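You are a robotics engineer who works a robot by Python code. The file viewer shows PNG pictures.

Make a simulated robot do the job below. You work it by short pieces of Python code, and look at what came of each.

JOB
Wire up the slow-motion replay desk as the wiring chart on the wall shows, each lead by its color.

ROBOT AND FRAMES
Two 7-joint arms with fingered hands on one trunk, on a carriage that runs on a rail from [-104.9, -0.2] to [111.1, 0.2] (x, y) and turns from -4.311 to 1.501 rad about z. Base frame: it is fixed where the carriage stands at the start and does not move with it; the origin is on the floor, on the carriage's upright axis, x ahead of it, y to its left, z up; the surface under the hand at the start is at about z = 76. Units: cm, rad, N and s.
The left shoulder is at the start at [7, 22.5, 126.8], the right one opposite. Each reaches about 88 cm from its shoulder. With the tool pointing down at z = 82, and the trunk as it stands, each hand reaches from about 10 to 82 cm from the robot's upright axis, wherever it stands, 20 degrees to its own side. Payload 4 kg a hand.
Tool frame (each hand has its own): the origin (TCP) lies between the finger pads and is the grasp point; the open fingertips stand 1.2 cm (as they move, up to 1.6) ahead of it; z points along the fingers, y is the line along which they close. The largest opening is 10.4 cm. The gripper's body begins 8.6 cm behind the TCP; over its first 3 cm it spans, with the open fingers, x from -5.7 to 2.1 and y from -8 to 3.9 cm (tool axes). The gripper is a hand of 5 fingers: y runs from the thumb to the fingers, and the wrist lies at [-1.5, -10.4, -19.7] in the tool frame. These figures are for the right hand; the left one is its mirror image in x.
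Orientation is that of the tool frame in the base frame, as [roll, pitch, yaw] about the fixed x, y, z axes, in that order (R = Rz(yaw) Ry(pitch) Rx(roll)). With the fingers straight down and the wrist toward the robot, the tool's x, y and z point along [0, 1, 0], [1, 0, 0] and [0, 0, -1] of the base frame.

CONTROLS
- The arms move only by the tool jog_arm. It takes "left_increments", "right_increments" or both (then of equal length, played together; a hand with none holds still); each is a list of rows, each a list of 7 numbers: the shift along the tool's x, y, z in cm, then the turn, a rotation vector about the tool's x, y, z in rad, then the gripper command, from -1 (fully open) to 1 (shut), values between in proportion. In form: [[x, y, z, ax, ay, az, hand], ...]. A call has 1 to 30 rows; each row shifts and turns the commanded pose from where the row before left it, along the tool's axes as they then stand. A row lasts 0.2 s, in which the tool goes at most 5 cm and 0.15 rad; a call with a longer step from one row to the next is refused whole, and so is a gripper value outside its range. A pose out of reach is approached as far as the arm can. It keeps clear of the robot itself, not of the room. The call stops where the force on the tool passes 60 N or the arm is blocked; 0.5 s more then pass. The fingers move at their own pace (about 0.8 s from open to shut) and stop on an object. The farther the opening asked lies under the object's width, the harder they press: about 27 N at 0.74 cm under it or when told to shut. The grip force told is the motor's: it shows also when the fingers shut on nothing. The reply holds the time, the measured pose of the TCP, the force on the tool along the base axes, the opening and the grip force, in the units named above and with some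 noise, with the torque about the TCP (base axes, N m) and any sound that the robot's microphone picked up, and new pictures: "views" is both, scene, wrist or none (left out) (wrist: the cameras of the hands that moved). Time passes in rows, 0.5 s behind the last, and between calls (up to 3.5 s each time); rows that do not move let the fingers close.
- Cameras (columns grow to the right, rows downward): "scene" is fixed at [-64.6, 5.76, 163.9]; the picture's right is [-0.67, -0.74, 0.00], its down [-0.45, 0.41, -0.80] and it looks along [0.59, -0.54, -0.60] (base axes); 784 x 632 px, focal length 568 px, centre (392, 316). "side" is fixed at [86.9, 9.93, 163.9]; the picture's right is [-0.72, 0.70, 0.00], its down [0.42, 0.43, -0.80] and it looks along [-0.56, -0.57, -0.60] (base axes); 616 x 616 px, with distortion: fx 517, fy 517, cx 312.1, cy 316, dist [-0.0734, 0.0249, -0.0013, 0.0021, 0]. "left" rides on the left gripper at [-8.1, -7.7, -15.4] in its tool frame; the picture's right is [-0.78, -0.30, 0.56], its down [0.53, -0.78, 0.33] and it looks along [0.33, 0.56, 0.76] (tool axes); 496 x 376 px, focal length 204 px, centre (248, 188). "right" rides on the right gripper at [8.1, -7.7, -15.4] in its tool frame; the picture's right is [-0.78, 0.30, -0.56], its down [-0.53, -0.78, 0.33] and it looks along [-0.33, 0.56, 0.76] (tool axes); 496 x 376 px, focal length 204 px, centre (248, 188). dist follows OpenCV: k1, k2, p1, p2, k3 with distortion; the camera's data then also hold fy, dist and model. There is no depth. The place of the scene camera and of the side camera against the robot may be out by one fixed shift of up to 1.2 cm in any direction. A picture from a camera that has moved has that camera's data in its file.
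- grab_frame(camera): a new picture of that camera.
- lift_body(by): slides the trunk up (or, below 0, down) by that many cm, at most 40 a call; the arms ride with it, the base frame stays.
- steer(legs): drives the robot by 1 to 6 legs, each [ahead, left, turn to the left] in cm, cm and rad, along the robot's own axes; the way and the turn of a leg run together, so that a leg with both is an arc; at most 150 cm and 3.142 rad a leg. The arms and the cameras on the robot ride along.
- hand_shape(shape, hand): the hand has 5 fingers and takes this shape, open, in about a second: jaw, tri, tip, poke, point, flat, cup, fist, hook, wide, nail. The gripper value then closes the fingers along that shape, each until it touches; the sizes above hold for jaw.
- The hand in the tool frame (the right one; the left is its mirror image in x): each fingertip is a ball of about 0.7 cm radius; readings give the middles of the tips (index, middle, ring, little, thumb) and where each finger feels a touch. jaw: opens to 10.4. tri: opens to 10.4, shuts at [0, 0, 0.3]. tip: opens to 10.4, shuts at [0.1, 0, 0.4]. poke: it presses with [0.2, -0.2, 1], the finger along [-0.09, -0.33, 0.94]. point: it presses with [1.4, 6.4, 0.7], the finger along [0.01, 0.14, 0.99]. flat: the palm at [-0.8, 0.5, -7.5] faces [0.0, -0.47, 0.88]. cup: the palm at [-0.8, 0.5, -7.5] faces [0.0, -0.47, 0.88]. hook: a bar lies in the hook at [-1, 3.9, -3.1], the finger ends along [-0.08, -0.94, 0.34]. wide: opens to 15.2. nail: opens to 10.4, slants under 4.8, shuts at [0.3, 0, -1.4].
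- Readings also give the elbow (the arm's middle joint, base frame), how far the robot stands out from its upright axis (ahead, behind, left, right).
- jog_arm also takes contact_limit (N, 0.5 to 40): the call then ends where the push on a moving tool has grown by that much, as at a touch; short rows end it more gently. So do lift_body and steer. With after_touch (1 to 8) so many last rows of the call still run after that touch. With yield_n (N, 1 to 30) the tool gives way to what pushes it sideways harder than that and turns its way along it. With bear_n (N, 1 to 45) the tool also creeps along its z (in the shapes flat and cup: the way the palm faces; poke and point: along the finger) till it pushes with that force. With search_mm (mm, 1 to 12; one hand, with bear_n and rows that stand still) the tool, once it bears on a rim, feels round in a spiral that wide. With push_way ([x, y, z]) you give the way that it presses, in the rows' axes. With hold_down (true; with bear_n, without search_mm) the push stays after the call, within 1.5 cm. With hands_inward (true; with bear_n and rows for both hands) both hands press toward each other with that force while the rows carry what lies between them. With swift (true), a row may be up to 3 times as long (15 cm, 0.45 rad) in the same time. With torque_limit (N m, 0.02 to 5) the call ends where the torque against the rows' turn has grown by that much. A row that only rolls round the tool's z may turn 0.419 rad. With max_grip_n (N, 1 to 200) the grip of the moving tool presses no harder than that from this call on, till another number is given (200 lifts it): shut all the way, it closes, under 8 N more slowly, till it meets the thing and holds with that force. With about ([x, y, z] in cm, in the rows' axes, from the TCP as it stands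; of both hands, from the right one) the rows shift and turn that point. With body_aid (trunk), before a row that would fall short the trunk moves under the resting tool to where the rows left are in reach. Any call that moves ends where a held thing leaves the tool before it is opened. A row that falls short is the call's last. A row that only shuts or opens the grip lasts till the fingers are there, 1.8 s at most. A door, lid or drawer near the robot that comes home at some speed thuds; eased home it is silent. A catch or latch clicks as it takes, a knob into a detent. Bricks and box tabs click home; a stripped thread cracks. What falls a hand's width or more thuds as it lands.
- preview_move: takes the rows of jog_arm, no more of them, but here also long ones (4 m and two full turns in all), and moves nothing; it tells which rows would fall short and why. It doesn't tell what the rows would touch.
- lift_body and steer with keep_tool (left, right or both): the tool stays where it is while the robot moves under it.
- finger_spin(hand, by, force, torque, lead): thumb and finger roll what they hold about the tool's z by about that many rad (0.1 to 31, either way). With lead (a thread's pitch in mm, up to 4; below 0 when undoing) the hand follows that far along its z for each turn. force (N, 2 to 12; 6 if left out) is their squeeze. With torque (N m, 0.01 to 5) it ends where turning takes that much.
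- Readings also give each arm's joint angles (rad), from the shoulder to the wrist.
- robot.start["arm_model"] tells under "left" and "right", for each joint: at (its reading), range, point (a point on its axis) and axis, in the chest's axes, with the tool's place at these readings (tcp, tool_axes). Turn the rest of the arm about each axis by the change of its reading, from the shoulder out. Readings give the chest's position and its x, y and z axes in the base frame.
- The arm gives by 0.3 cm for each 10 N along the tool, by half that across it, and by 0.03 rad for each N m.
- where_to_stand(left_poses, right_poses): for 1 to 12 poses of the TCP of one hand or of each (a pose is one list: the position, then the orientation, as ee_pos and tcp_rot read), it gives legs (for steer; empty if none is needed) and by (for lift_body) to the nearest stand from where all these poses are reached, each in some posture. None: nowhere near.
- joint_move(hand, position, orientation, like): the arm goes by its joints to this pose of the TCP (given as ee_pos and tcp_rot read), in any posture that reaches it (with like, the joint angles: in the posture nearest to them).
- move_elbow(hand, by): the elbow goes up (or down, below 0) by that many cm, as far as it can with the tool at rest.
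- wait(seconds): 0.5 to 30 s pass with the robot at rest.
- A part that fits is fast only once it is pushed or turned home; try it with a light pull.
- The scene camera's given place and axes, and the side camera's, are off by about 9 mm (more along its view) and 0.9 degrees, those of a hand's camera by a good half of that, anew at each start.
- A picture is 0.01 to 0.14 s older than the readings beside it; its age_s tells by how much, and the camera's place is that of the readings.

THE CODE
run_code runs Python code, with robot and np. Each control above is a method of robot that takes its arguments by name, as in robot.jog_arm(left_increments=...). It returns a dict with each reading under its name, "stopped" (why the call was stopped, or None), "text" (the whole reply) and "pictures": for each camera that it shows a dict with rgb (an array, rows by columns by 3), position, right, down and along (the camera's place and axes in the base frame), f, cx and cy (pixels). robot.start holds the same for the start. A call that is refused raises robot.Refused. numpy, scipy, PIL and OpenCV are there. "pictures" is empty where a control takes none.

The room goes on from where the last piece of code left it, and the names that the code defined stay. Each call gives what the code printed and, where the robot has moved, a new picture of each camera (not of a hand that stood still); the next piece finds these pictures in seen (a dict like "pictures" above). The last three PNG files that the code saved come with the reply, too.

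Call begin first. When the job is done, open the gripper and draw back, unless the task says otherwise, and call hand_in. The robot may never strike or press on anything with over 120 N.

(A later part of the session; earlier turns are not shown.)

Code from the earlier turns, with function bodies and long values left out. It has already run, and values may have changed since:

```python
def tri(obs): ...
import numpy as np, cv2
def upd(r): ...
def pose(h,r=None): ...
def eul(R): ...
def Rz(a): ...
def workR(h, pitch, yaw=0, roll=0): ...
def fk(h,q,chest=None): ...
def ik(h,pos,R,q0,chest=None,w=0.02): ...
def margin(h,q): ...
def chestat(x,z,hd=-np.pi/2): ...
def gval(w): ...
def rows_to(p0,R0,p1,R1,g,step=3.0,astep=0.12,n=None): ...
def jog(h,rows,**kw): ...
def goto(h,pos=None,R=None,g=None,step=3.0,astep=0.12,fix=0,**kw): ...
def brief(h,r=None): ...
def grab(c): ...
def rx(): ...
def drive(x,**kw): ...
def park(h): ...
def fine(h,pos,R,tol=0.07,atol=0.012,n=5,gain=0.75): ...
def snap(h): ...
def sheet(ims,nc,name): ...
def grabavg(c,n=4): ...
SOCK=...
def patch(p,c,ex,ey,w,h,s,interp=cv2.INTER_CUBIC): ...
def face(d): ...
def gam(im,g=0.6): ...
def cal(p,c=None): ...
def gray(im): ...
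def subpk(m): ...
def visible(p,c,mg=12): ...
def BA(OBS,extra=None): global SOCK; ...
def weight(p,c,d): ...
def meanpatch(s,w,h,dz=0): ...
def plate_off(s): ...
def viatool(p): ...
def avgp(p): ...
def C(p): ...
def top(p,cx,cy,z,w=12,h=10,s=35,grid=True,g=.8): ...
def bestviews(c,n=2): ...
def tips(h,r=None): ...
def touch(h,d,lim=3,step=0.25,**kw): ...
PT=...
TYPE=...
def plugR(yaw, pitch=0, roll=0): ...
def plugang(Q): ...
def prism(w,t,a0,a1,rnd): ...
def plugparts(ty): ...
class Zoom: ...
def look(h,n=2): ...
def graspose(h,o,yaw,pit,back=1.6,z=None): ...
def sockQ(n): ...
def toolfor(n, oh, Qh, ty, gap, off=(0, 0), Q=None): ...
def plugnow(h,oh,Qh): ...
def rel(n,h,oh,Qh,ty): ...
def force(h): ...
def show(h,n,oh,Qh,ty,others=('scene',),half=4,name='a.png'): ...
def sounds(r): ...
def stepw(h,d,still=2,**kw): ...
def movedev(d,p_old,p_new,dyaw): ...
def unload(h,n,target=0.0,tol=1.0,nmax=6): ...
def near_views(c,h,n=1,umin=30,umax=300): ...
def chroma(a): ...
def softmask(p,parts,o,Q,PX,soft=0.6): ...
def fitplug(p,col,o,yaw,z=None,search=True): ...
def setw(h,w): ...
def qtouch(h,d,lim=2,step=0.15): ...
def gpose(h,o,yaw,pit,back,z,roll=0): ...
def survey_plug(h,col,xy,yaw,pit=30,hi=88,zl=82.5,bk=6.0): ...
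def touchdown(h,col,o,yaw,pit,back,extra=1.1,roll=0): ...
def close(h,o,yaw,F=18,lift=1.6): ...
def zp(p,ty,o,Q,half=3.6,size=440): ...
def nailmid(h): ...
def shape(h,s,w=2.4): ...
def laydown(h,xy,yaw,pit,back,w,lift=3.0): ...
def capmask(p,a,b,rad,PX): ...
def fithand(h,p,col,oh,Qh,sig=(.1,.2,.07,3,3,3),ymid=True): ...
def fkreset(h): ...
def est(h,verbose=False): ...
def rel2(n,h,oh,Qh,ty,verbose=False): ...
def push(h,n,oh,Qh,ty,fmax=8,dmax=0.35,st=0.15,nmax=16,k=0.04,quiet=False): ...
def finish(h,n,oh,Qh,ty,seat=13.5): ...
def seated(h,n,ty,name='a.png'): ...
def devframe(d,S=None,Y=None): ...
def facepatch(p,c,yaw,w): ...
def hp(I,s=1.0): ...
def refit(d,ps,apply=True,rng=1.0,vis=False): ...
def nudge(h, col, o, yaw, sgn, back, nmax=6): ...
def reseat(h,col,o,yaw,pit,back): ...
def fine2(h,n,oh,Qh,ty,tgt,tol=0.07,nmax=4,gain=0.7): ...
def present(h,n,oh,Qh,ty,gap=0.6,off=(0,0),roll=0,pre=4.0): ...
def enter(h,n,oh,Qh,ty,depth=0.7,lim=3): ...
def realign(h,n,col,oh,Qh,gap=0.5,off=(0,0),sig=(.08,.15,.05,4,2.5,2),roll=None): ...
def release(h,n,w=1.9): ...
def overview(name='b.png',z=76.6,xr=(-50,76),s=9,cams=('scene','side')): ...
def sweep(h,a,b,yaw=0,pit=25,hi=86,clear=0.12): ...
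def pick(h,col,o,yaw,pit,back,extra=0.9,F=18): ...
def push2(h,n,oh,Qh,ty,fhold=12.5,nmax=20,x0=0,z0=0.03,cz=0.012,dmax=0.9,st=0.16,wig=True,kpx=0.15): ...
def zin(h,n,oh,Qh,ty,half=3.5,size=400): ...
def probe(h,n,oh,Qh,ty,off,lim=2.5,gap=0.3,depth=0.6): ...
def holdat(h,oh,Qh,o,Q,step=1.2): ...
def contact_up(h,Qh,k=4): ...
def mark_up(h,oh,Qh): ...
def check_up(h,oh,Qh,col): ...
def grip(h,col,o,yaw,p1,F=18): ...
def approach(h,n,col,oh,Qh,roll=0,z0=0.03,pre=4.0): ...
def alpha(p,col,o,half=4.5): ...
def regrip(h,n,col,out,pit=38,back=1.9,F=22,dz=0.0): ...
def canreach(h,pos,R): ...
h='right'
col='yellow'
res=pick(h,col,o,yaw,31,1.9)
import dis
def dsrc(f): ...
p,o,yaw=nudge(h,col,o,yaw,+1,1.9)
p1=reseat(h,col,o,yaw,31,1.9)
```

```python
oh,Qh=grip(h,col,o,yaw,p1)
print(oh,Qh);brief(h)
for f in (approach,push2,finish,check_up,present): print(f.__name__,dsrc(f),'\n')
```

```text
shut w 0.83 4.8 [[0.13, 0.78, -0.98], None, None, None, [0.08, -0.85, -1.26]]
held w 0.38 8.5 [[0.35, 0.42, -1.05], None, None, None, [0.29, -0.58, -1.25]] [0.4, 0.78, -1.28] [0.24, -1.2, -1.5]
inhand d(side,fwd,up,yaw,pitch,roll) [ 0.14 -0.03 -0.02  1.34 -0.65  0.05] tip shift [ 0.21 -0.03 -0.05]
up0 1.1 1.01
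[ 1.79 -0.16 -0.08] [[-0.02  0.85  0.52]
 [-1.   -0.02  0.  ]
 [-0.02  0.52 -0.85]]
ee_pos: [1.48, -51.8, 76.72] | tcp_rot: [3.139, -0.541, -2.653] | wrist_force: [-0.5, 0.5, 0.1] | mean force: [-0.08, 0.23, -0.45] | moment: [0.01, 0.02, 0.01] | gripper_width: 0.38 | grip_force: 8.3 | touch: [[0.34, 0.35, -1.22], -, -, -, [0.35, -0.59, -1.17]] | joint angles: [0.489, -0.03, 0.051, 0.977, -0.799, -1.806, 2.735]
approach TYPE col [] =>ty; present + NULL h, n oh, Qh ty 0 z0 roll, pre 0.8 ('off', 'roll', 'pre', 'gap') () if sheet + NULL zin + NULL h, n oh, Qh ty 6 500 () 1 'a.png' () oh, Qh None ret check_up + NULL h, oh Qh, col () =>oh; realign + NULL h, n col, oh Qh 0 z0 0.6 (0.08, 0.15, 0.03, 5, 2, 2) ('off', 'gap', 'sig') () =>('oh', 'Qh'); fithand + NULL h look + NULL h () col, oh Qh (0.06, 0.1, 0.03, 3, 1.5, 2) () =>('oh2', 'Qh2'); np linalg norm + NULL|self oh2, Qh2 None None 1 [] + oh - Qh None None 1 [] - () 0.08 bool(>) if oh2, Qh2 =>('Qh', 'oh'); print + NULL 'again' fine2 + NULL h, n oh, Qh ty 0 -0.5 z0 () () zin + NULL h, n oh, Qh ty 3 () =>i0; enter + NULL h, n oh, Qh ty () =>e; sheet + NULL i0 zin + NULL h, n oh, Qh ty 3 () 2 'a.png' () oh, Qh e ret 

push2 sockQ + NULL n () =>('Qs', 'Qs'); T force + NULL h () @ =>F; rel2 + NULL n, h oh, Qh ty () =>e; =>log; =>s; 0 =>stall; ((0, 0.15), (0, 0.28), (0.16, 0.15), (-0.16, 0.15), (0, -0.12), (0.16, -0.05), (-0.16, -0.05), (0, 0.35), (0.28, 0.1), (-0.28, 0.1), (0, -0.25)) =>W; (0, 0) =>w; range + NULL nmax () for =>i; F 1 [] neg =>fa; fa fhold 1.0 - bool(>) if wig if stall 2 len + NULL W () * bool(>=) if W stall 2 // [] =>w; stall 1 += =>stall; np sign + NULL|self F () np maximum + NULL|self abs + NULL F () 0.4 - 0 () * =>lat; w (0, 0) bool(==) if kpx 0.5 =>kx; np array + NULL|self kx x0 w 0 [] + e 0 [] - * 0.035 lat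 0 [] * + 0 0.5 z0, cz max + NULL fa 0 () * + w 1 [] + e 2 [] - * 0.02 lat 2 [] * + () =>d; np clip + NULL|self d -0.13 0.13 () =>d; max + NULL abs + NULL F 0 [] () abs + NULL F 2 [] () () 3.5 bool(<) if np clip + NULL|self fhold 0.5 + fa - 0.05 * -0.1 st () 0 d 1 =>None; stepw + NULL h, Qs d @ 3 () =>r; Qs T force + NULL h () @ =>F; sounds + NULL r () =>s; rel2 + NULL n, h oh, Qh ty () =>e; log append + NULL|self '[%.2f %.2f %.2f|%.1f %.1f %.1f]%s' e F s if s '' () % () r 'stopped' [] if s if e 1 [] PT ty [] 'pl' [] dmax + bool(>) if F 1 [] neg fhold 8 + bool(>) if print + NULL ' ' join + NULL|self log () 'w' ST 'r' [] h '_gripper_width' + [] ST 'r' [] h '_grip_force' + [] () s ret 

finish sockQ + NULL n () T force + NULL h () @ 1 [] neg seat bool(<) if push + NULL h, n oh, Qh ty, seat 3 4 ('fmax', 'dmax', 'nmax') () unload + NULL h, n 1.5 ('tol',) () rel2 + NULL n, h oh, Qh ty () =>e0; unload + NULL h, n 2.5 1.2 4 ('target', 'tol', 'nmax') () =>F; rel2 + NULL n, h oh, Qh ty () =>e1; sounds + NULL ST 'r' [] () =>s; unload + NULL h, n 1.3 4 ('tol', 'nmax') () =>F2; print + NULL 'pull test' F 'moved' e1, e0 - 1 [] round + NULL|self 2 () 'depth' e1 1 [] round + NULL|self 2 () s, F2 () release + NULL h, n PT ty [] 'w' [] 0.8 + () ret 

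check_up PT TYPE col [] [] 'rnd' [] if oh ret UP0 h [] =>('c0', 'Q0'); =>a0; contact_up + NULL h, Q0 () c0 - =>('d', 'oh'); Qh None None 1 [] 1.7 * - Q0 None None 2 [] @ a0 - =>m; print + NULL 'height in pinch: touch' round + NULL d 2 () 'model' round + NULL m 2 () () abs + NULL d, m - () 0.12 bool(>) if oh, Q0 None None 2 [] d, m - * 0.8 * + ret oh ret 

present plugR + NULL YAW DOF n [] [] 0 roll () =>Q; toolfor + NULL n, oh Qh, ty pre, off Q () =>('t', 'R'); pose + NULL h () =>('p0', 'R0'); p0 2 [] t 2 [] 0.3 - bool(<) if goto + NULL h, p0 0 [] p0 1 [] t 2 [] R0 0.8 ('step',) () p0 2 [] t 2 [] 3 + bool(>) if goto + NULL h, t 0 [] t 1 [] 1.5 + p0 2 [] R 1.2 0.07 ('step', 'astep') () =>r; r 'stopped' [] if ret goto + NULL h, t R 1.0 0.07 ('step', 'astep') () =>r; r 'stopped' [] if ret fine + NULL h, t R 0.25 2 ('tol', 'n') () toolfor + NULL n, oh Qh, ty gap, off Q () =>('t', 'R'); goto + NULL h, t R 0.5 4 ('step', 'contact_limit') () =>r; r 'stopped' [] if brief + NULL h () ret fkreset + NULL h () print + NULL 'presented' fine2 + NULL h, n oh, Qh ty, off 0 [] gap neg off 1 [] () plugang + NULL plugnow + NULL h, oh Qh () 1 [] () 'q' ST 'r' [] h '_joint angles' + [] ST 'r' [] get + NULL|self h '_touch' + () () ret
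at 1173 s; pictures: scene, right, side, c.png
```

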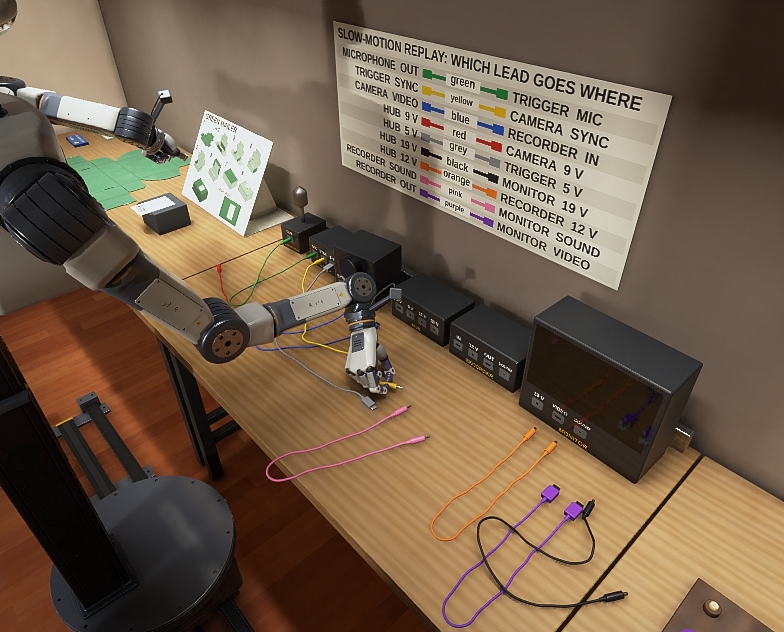

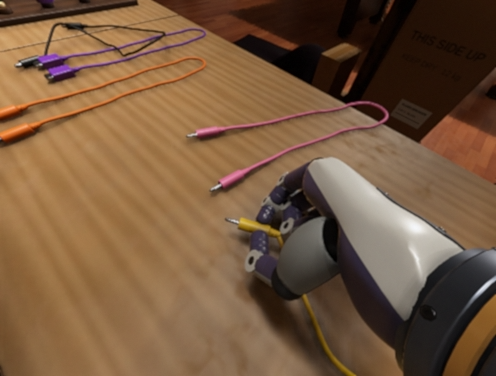

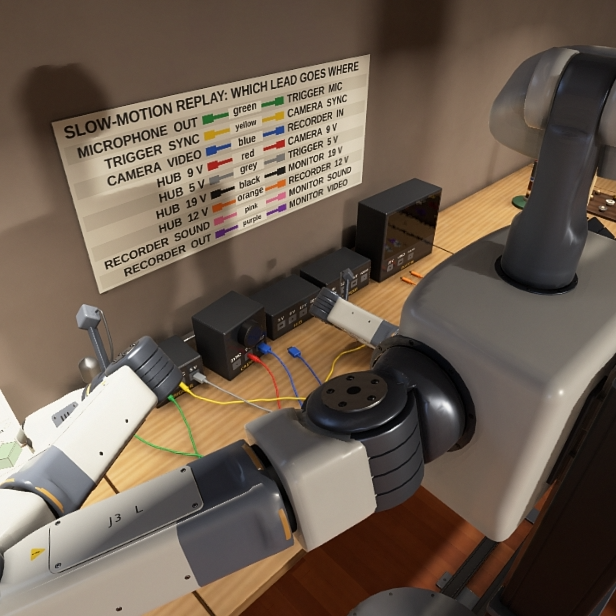

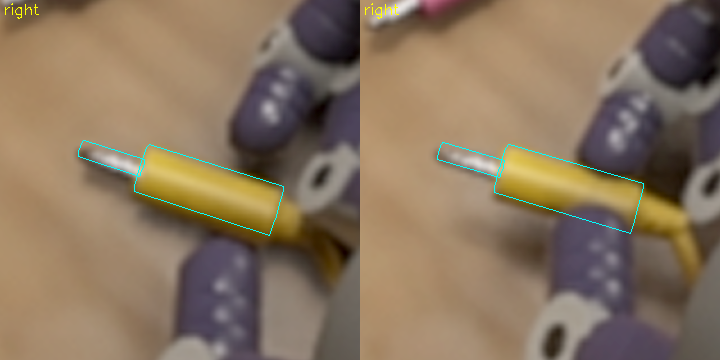

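```python
n='csync';ty=TYPE[col]
P,R=pose(h)
goto(h,P+np.array([2,0,7.]),R,step=1.0)
goto(h,np.array([8,-47,89.]),workR(h,31,-10),step=1.2,astep=0.07)
r=drive(68,contact_limit=4)
goto(h,np.array([35.5,-52,88.]),workR(h,31,8),step=1.2,astep=0.07)
p=look(h)
oh,Qh=fithand(h,p,col,oh,Qh)
oo,Q=plugnow(h,oh,Qh)
brief(h)
pc=cal(grabavg('scene'))
sheet([top(pc,30,-55,76.5,w=56,h=36,s=14),zp(p,ty,oo,Q,size=500)],2,'a.png')
```

```text
inhand d(side,fwd,up,yaw,pitch,roll) [ 0.04 -0.03 -0.01  1.36 -0.45 -0.2 ] tip shift [ 0.11 -0.03 -0.03]
ee_pos: [35.46, -52.04, 87.78] | tcp_rot: [-3.139, -0.541, -1.431] | wrist_force: [-0.2, -0.2, 0.3] | mean force: [-0.56, -0.28, -0.61] | moment: [-0.01, -0.03, 0.0] | gripper_width: 0.39 | grip_force: 8.7 | touch: [[0.29, 0.42, -1.13], -, -, -, [0.2, -0.59, -1.24]] | joint angles: [0.061, 0.33, -0.243, 1.944, -0.377, -1.518, 1.834]
at 1186 s; pictures: scene, right, left, side, a.png
```

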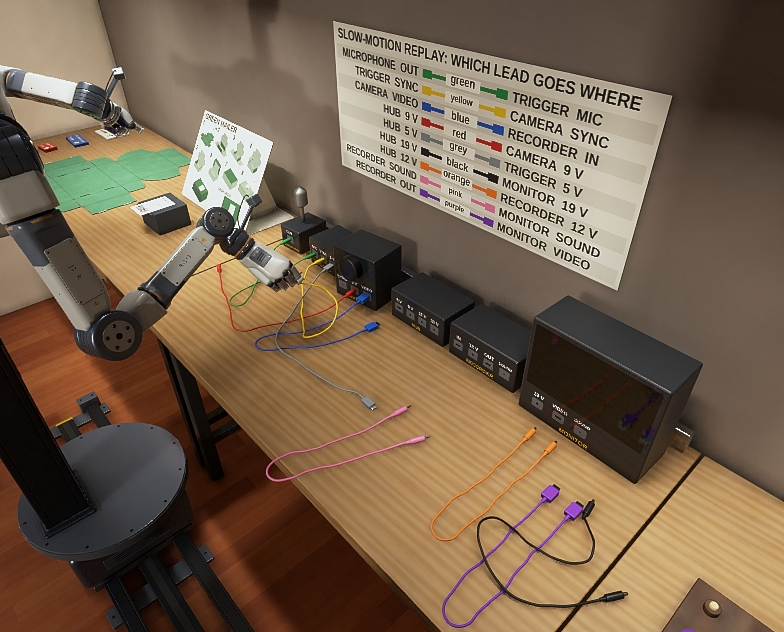

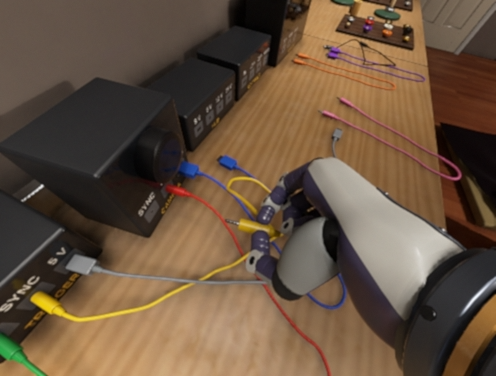

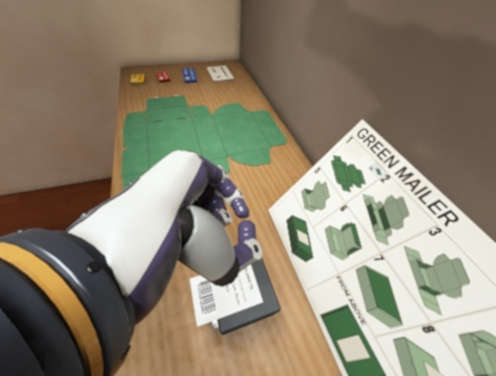

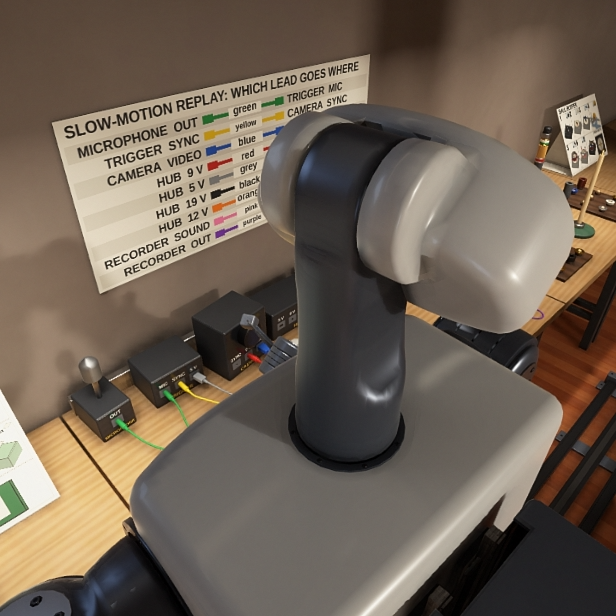

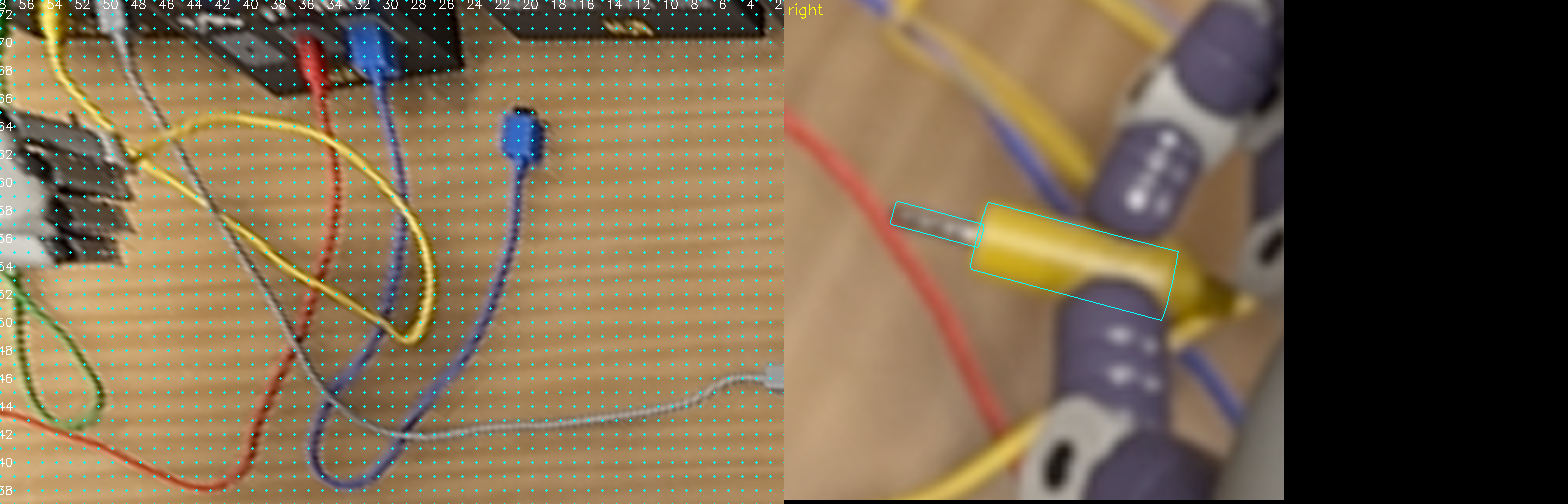

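```python
print(SOCK['c9'],SOCK['csync'])
oh,Qh,e=approach(h,n,col,oh,Qh,roll=-12)
print(e);brief(h)
```

```text
[ 31.97 -67.29  79.76] [ 36.11 -66.61  79.76]
presented [-0.02 -0.76  0.04] [  8.63   0.01 -12.12] q [0.36, 0.216, -0.44, 1.23, -0.668, -1.241, 2.133] [[0.15, 0.41, -1.12], None, None, None, [0.2, -0.63, -1.25]]
height in pinch: touch -0.19 model -0.01
inhand d(side,fwd,up,yaw,pitch,roll) [ 0.05  0.09 -0.   -0.2   0.13 -0.17] tip shift [0.04 0.09 0.  ]
realigned [ 0.02 -0.56  0.09] [  8.99  -0.2  -11.93]
inhand d(side,fwd,up,yaw,pitch,roll) [-0.07  0.03  0.01  0.12  0.04 -0.26] tip shift [-0.06  0.03  0.01]
enter [-0.04 -0.57  0.09] -> [-0.06  0.28  0.05] F [-1.82 -1.65 -0.16] True []
[-0.06  0.28  0.05]
ee_pos: [35.16, -64.07, 79.06] | tcp_rot: [2.899, -0.549, -1.331] | wrist_force: [-1.0, 0.3, -0.6] | mean force: [-0.85, 0.25, -0.27] | moment: [-0.01, 0.0, -0.03] | gripper_width: 0.3 | grip_force: 8.4 | touch: [[0.48, 0.4, -0.89], -, -, -, [0.19, -0.62, -1.25]] | joint angles: [0.386, 0.208, -0.435, 1.199, -0.66, -1.225, 2.119]
at 1202 s; pictures: scene, right, side, a.png
```

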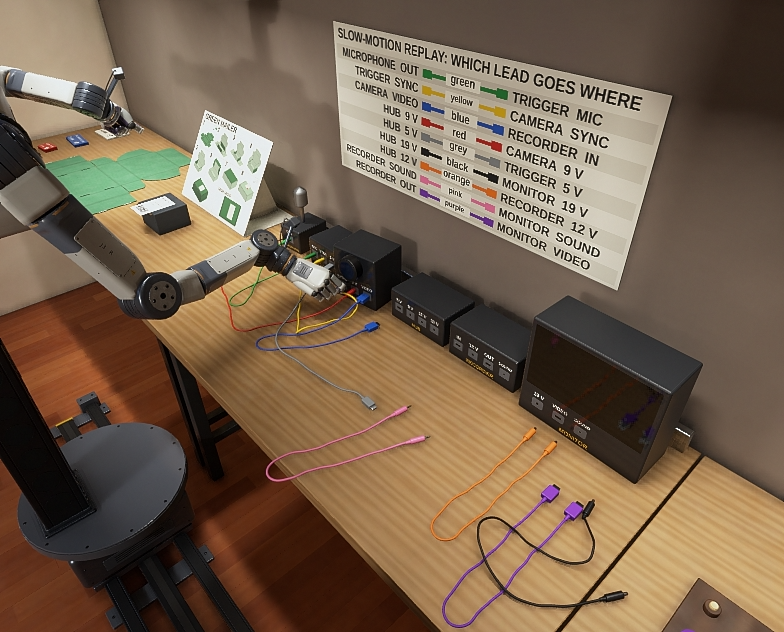

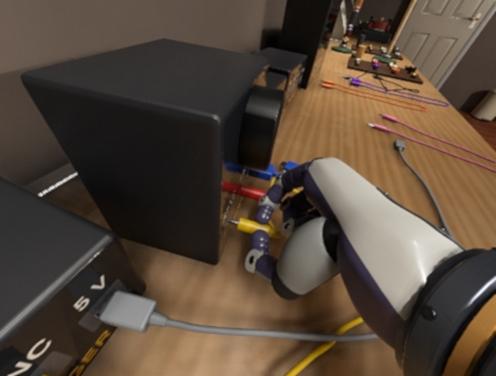

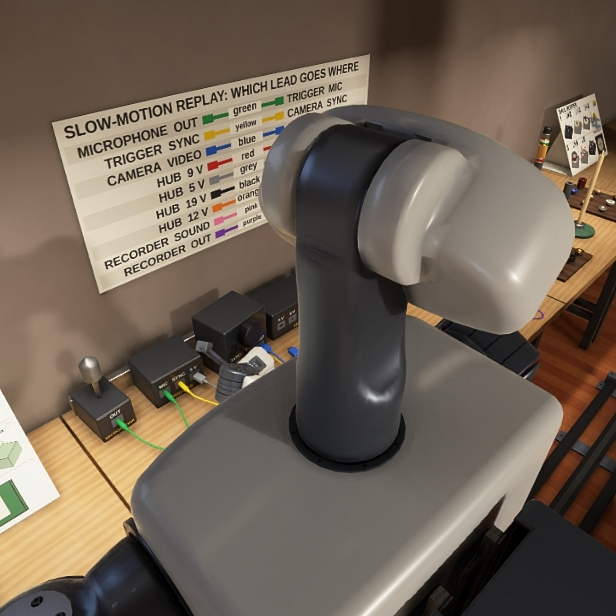

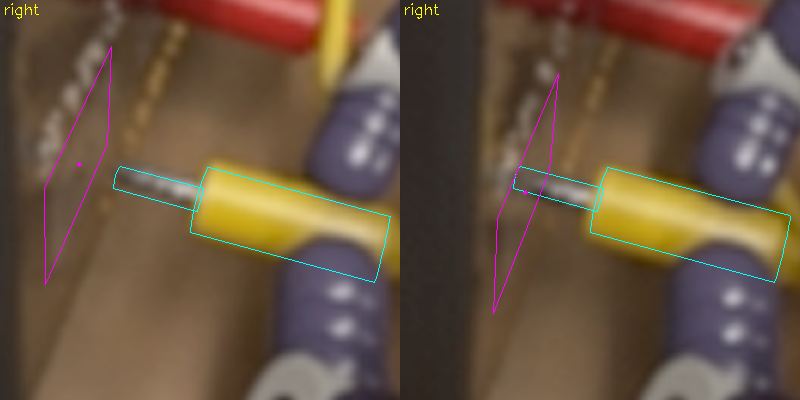

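```python
s=push2(h,n,oh,Qh,ty,fhold=8,nmax=6,wig=False)
print(s);brief(h)
sheet([zin(h,n,oh,Qh,ty,4,500)],1,'a.png')
```

```text
[0.02 0.49 0.02|-0.3 -2.5 0.3] [0.07 0.68 0.20|-0.4 -2.6 0.1] [-0.02 0.77 0.14|-0.8 -4.4 0.2] [0.02 0.81 0.09|-0.7 -6.2 0.7] [-0.02 0.84 0.08|-0.4 -8.0 0.5] w 0.21 18.2
[]
ee_pos: [35.39, -64.66, 79.11] | tcp_rot: [2.897, -0.549, -1.33] | wrist_force: [-2.2, 7.4, -0.8] | mean force: [-1.65, 7.87, 0.52] | moment: [-0.08, -0.03, -0.04] | gripper_width: 0.21 | grip_force: 18.2 | touch: [[0.23, 0.41, -0.91], -, -, -, [0.13, -0.66, -0.98]] | joint angles: [0.405, 0.197, -0.435, 1.171, -0.661, -1.22, 2.119]
at 1207 s; pictures: scene, right, side, a.png
```

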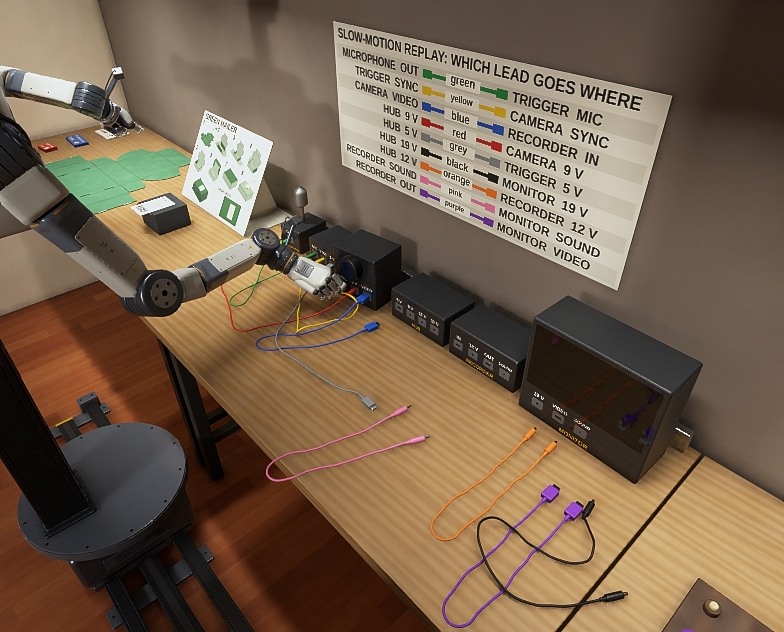

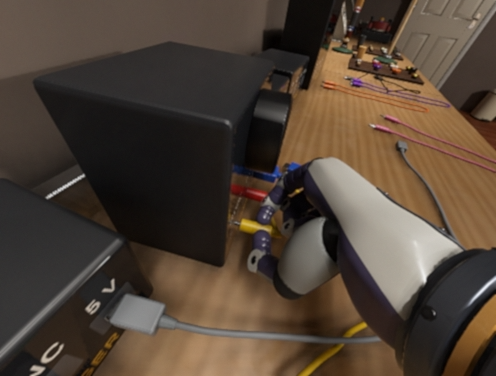

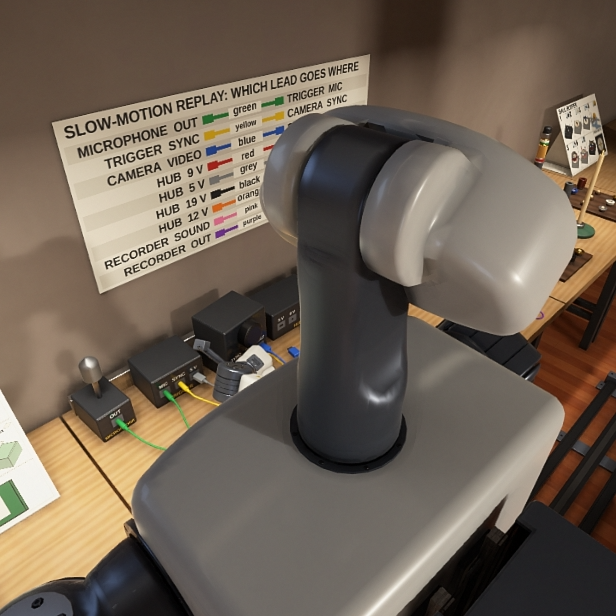

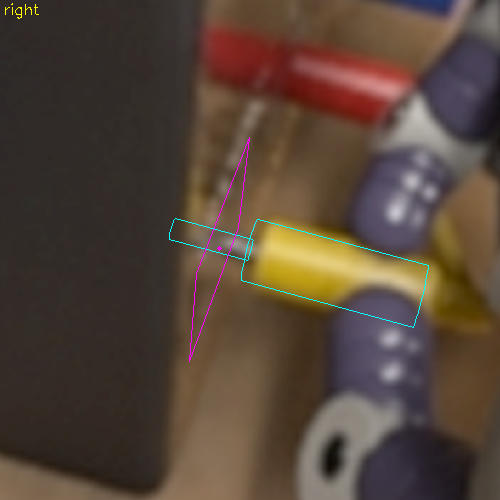

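```python
s=push2(h,n,oh,Qh,ty,fhold=13.5,nmax=14,dmax=0.8)
print(s);brief(h)
sheet([zin(h,n,oh,Qh,ty,4,500)],1,'a.png')
```

```text
[-0.00 0.93 0.03|-0.3 -9.7 1.6] [-0.01 1.02 0.08|-0.3 -11.2 1.3] [0.07 1.21 0.20|-1.0 -11.8 1.1] [0.05 1.26 0.24|-0.1 -12.6 0.9] [0.01 1.34 0.23|1.6 -11.7 0.3] [0.05 1.41 0.25|0.9 -11.1 0.4] [-0.07 1.61 0.28|2.0 -11.5 0.1]['heard: snap'] w 0.23 17.6
['heard: snap']
ee_pos: [35.46, -65.42, 79.28] | tcp_rot: [2.897, -0.548, -1.332] | wrist_force: [-0.5, 11.7, -0.6] | mean force: [0.27, 11.64, 0.05] | moment: [-0.09, 0.0, 0.02] | gripper_width: 0.23 | grip_force: 17.6 | touch: [[0.1, 0.43, -0.91], -, -, -, [-0.05, -0.59, -1.14]] | joint angles: [0.429, 0.187, -0.433, 1.138, -0.663, -1.211, 2.117] | heard: snap
at 1214 s; pictures: scene, right, side, a.png
```

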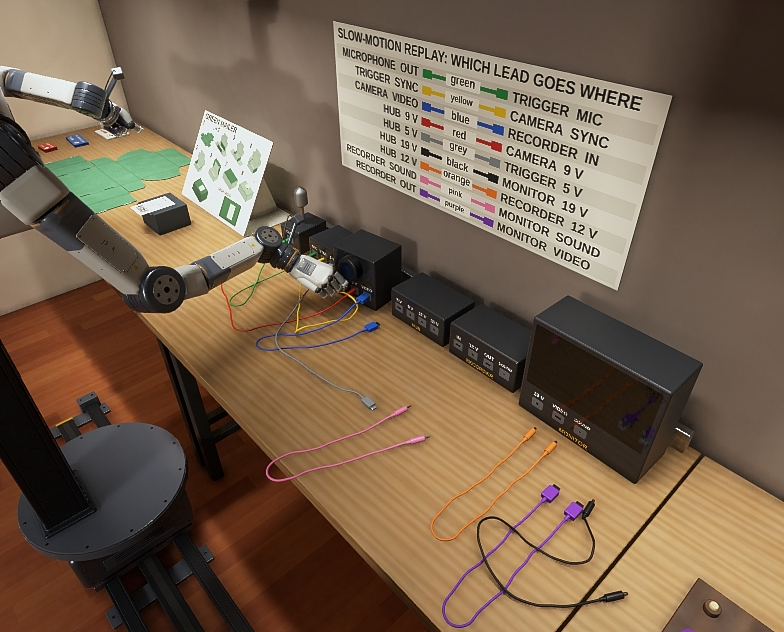

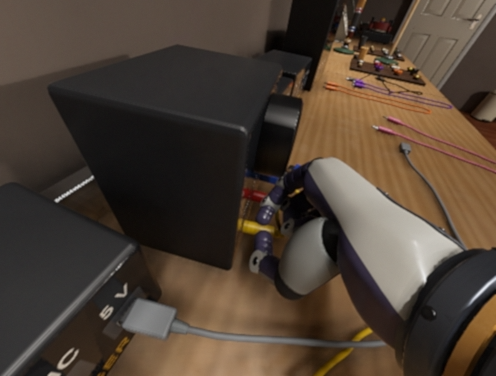

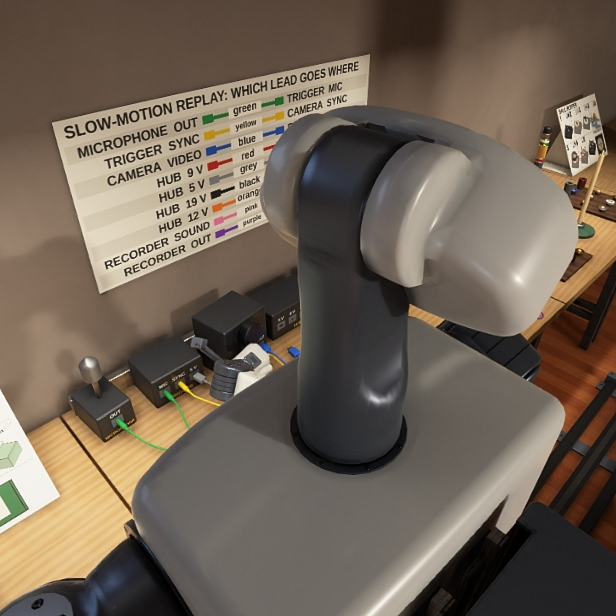

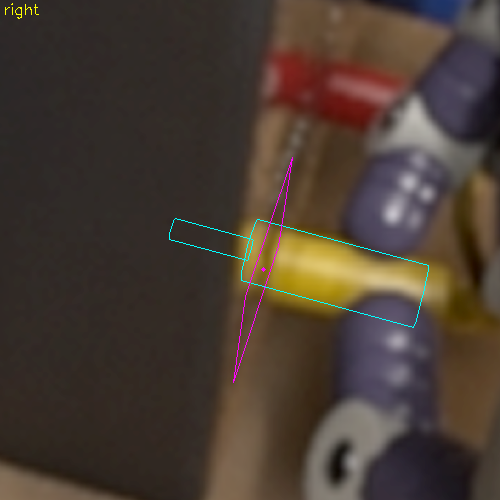

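```python
print(dsrc(release))
finish(h,n,oh,Qh,ty,seat=11)
brief(h)
```

```text
sockQ + NULL n () =>Qs; setw + NULL h, w () pose + NULL h () =>('p', 'R'); np cross + NULL|self Qs None None 1 [] R None None 1 [] () =>('up', 'up'); np sign + NULL|self up 2 [] () * =>up; DOF n [] 'cam' bool(==) if 1.5 0.8 =>bk; goto + NULL h, p up 1.6 * + Qs None None 1 [] bk * - R 0.5 6 ('step', 'contact_limit') () =>r; r 'stopped' [] if brief + NULL h () ret pose + NULL h () =>('p', 'R'); goto + NULL h, p (0, 0, 3.5) + Qs None None 1 [] 6 * - R 2 ('step',) () FULL add + NULL|self n () ret
pull test [-0.91  2.09  1.16] moved -0.04 depth 1.33 [] [-0.16  0.06  0.68]
ee_pos: [34.8, -57.82, 84.43] | tcp_rot: [2.899, -0.548, -1.332] | wrist_force: [0.2, -0.4, 0.8] | moment: [0.02, 0.01, 0.01] | gripper_width: 1.83 | grip_force: 0.2 | joint angles: [0.202, 0.293, -0.387, 1.621, -0.614, -1.405, 1.976]
at 1225 s; pictures: scene, right, side
```

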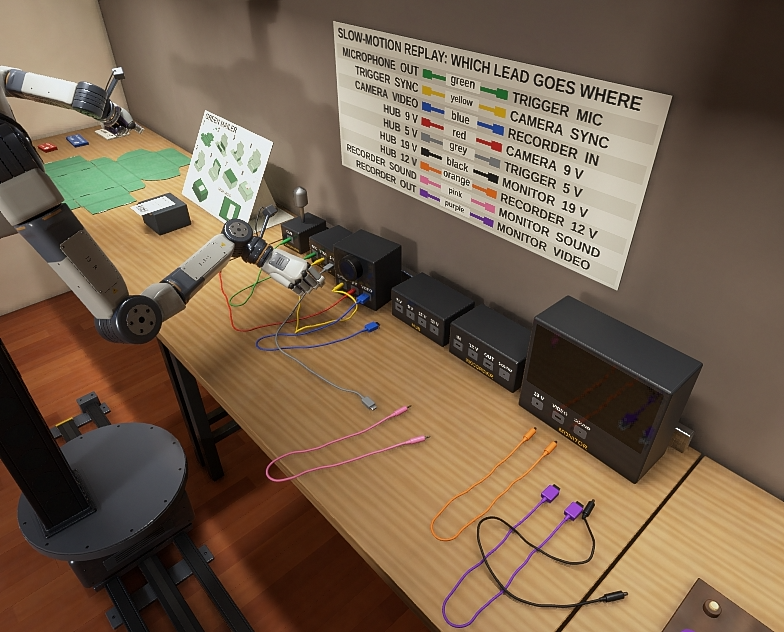

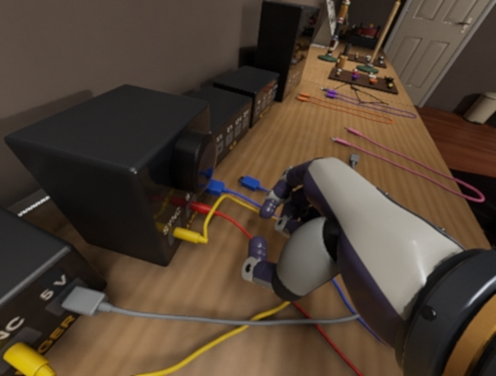

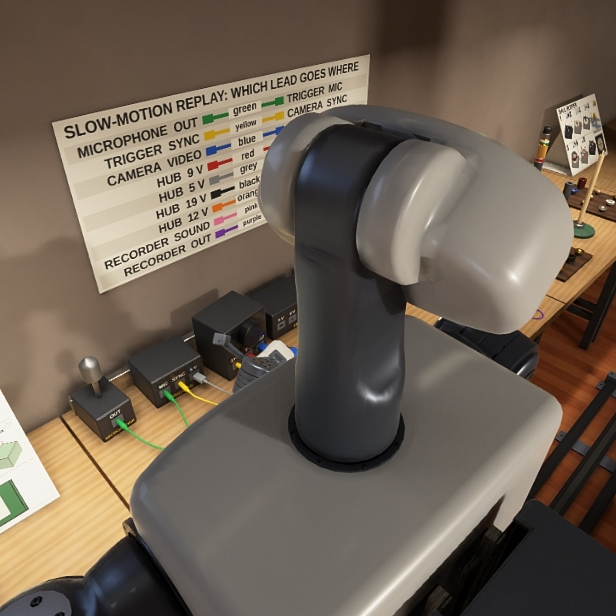

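```python
P,R=pose(h)
goto(h,np.array([34,-54,93.]),workR(h,35,0))
shape(h,'tip',3.2)
drive(53)
col='blue';ty=TYPE[col];n='rin'
print(PT[ty],PT['usb'] if 'usb' in PT else PT.keys())
p,o,yaw,s=survey_plug(h,col,(20.5,-64.5),0,pit=37,zl=83.5)
sheet([zp(p,ty,o,plugR(yaw),size=500)],1,'a.png')
```

```text
{'w': 2.0, 't': 1.0, 'L': 2.8, 'pw': 1.4, 'pt': 0.45, 'pl': 0.8, 'rnd': False} {'w': 1.5, 't': 1.05, 'L': 2.6, 'pw': 1.2, 'pt': 0.45, 'pl': 0.95, 'rnd': False}
fit [ 20.6  -64.43  76.45] -6.6 0.97
at 1233 s; pictures: scene, right, left, side, a.png
```

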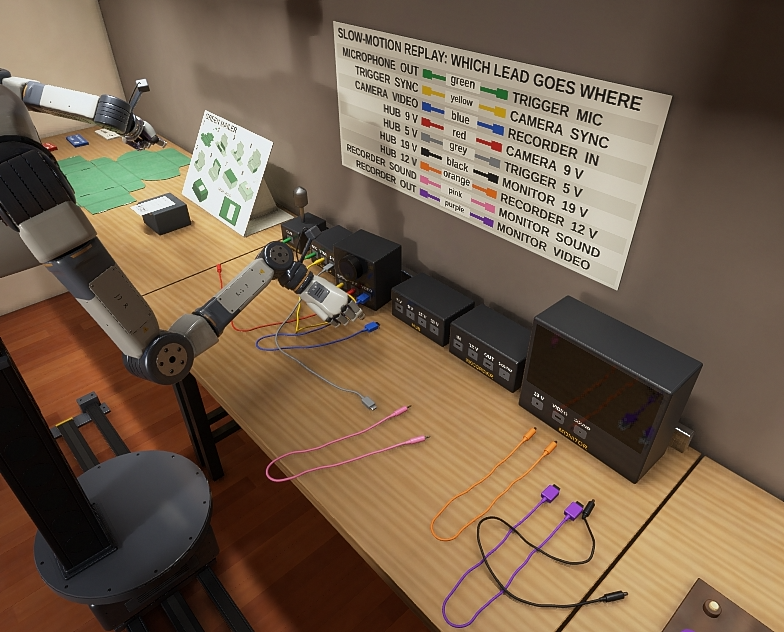

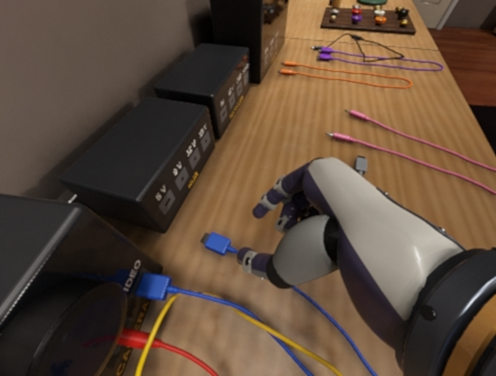

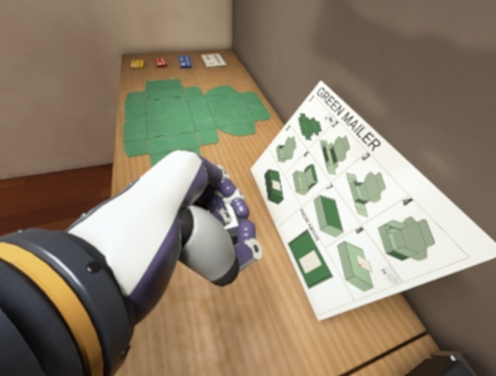

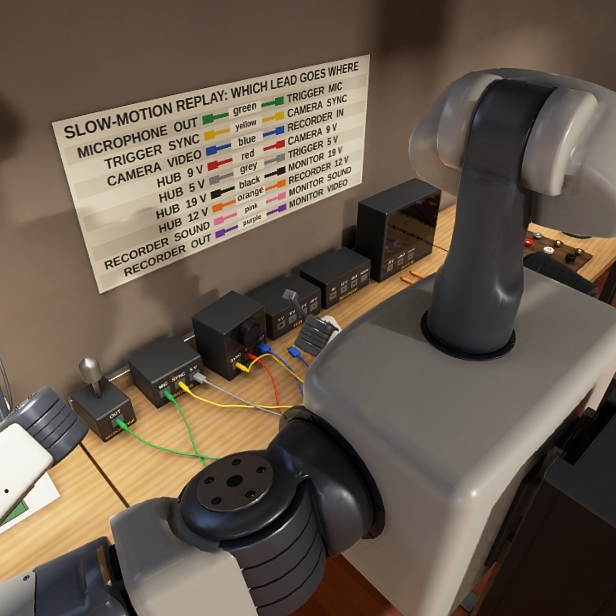

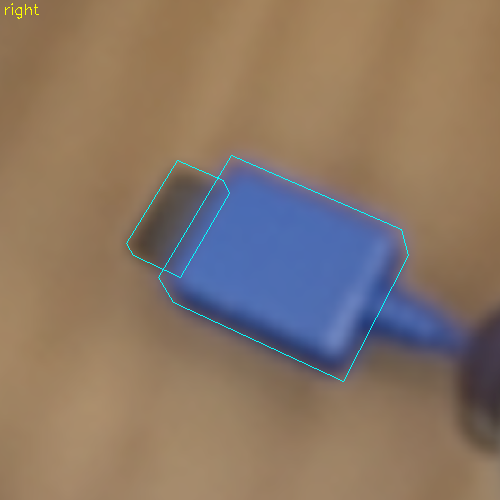

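```python
res=pick(h,col,o,yaw,37,1.6)
print(res);brief(h)
```

```text
touch True None tips rel [[-2.35, -1.62, 0.4], [1.96, -1.65, 0.52]] z [76.85 76.97] q [0.38, 0.19, -0.426, 1.197, -0.555, -1.309, 2.358]
shut w 1.57 4.8 [[0.0, 1.0, 0.5], None, None, None, [-0.1, -1.48, 0.59]]
held w 1.41 8.0 [[0.13, 0.91, 0.39], None, None, None, [0.04, -1.11, 0.35]] [0.08, 1.37, 0.5] [0.13, -1.74, 0.28]
inhand d(side,fwd,up,yaw,pitch,roll) [-0.04  0.21  0.02  0.7  -1.74  0.51] tip shift [-0.01  0.21 -0.05]
up0 -0.15 -0.67
(array([ 1.18, -0.16,  1.8 ]), array([[-0.01,  0.78,  0.63],
       [-1.  , -0.01,  0.01],
       [-0.02,  0.63, -0.78]]))
ee_pos: [20.73, -62.65, 78.66] | tcp_rot: [3.141, -0.643, -1.689] | wrist_force: [0.4, -0.5, 0.1] | mean force: [-0.04, 0.07, -0.2] | moment: [-0.02, -0.05, 0.01] | gripper_width: 1.41 | grip_force: 8.8 | touch: [[0.06, 0.84, 0.34], -, -, -, [0.13, -1.09, 0.23]] | joint angles: [0.382, 0.194, -0.417, 1.241, -0.55, -1.342, 2.325]
at 1250 s; pictures: scene, right, side, c.png
```

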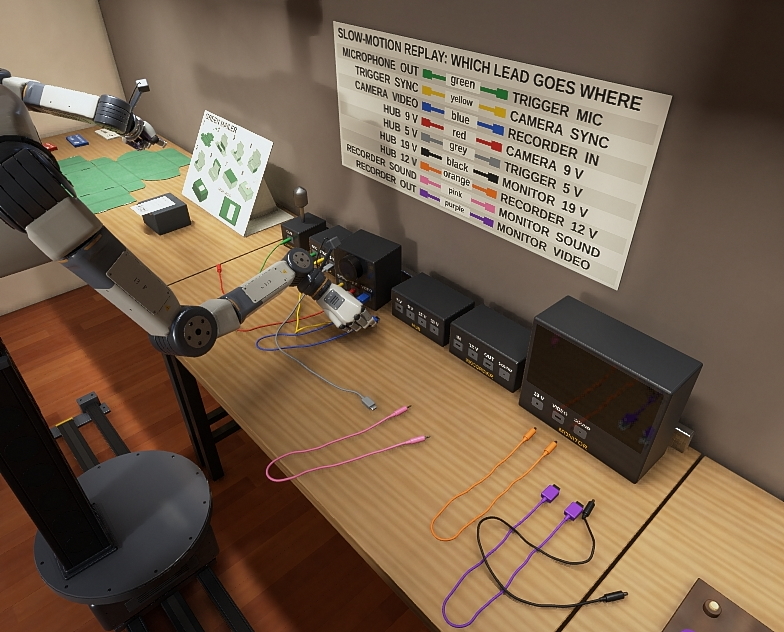

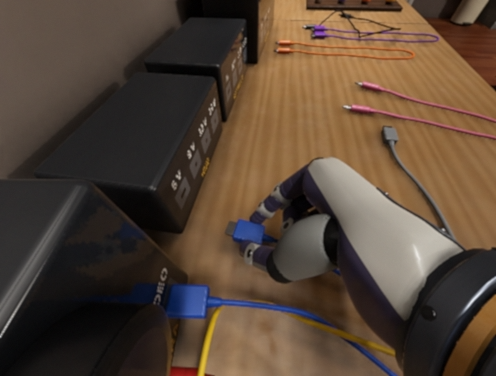

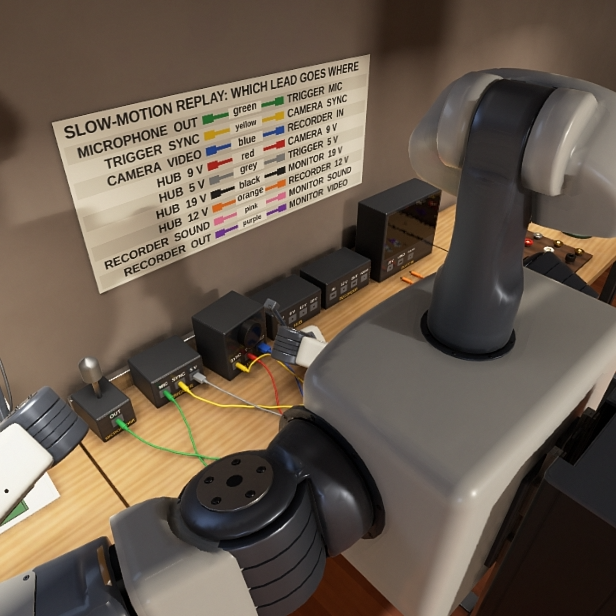

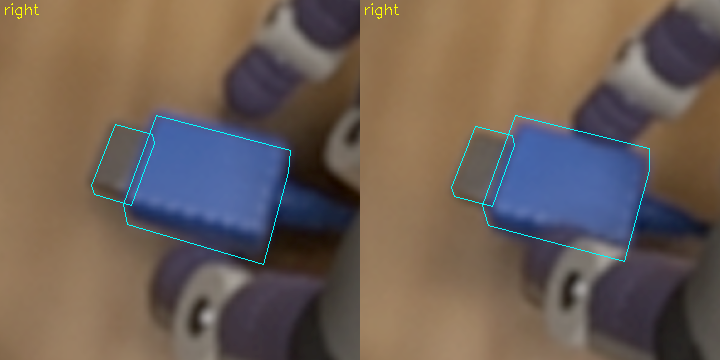

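```python
oh,Qh=res
P,R=pose(h)
goto(h,np.array([19,-60,82.]),workR(h,37,0),step=0.8,astep=0.06)
r=drive(33,contact_limit=4);print(r['stopped'])
goto(h,np.array([-1,-59,82.]),workR(h,37,0),step=0.8,astep=0.06)
p=look(h)
oh,Qh=fithand(h,p,col,oh,Qh)
oo,Q=plugnow(h,oh,Qh)
brief(h)
print(dsrc(refit))
print(refit('rec',[p,cal(grabavg('scene'))],False))
```

```text
None
inhand d(side,fwd,up,yaw,pitch,roll) [-0.   -0.05 -0.    0.43 -1.23  0.36] tip shift [ 0.02 -0.05 -0.06]
ee_pos: [-1.18, -59.24, 81.99] | tcp_rot: [3.137, -0.647, -1.565] | wrist_force: [-0.3, 0.1, 0.8] | mean force: [0.0, 0.3, 0.19] | moment: [0.01, -0.01, 0.02] | gripper_width: 1.41 | grip_force: 8.5 | touch: [[0.11, 0.88, 0.4], -, -, -, [0.11, -1.19, 0.27]] | joint angles: [0.232, 0.33, -0.372, 1.546, -0.449, -1.346, 2.169]
FT d [] =>T; =>w; devframe + NULL d () =>c; =>yw; np ones + NULL|self T shape bool () =>M; face + NULL d () 0 [] =>ex; hp + NULL T 1.3 () =>Th; DEV d [] for =>s; s FULL if int + NULL T shape 1 [] 2 / SOCK s [] c - ex @ FS * + () =>u; False M int + NULL 2.2 FS * () None max + NULL 0 u int + NULL 2 FS * () - () u int + NULL 2 FS * () + =>None; M Th c w yw <code object sc at 0x562abe287400, file "<string>", line 20> =>sc; ps sc <code object cost at 0x7feb0f1e0290, file "<string>", line 22> =>cost; np arange + NULL|self -0.6 0.61 0.3 () min + NULL 1 rng () * a b y for =>a; np arange + NULL|self rng neg 0.41 0.2 () for =>('b', 'rng'); 1 bool(<=) if (0,) (-0.9, -0.6, -0.3, 0, 0.3, 0.6) for =>y; np array + NULL|self a, b y () =>g; =>b; =>a; =>y; min + NULL g, cost ('key',) () =>x0; minimize + NULL cost, x0 'Nelder-Mead' dict + NULL 0.004 1e-05 x0 np vstack + NULL|self np zeros + NULL|self 3 () np eye + NULL|self 3 () 0.12 * () + ('xatol', 'fatol', 'initial_simplex') () ('method', 'options') ()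 x =>x; print + NULL 'refit' d 'dx,dy' x None 2 'dyaw' round + NULL x 2 [] 10 * 2 () 'ncc' ps p for =>p; round + NULL sc x p () 2 () =>p; () apply if movedev + NULL d c None 2 c None 2 x None 2 + x 2 [] 10 * () x ret =>y; =>b; =>a; =>p;
refit rec dx,dy [-0.02 -0.08] dyaw -0.1 ncc [0.9, 0.85]
[-0.02 -0.08 -0.01]
at 1258 s; pictures: scene, right, left, side
```

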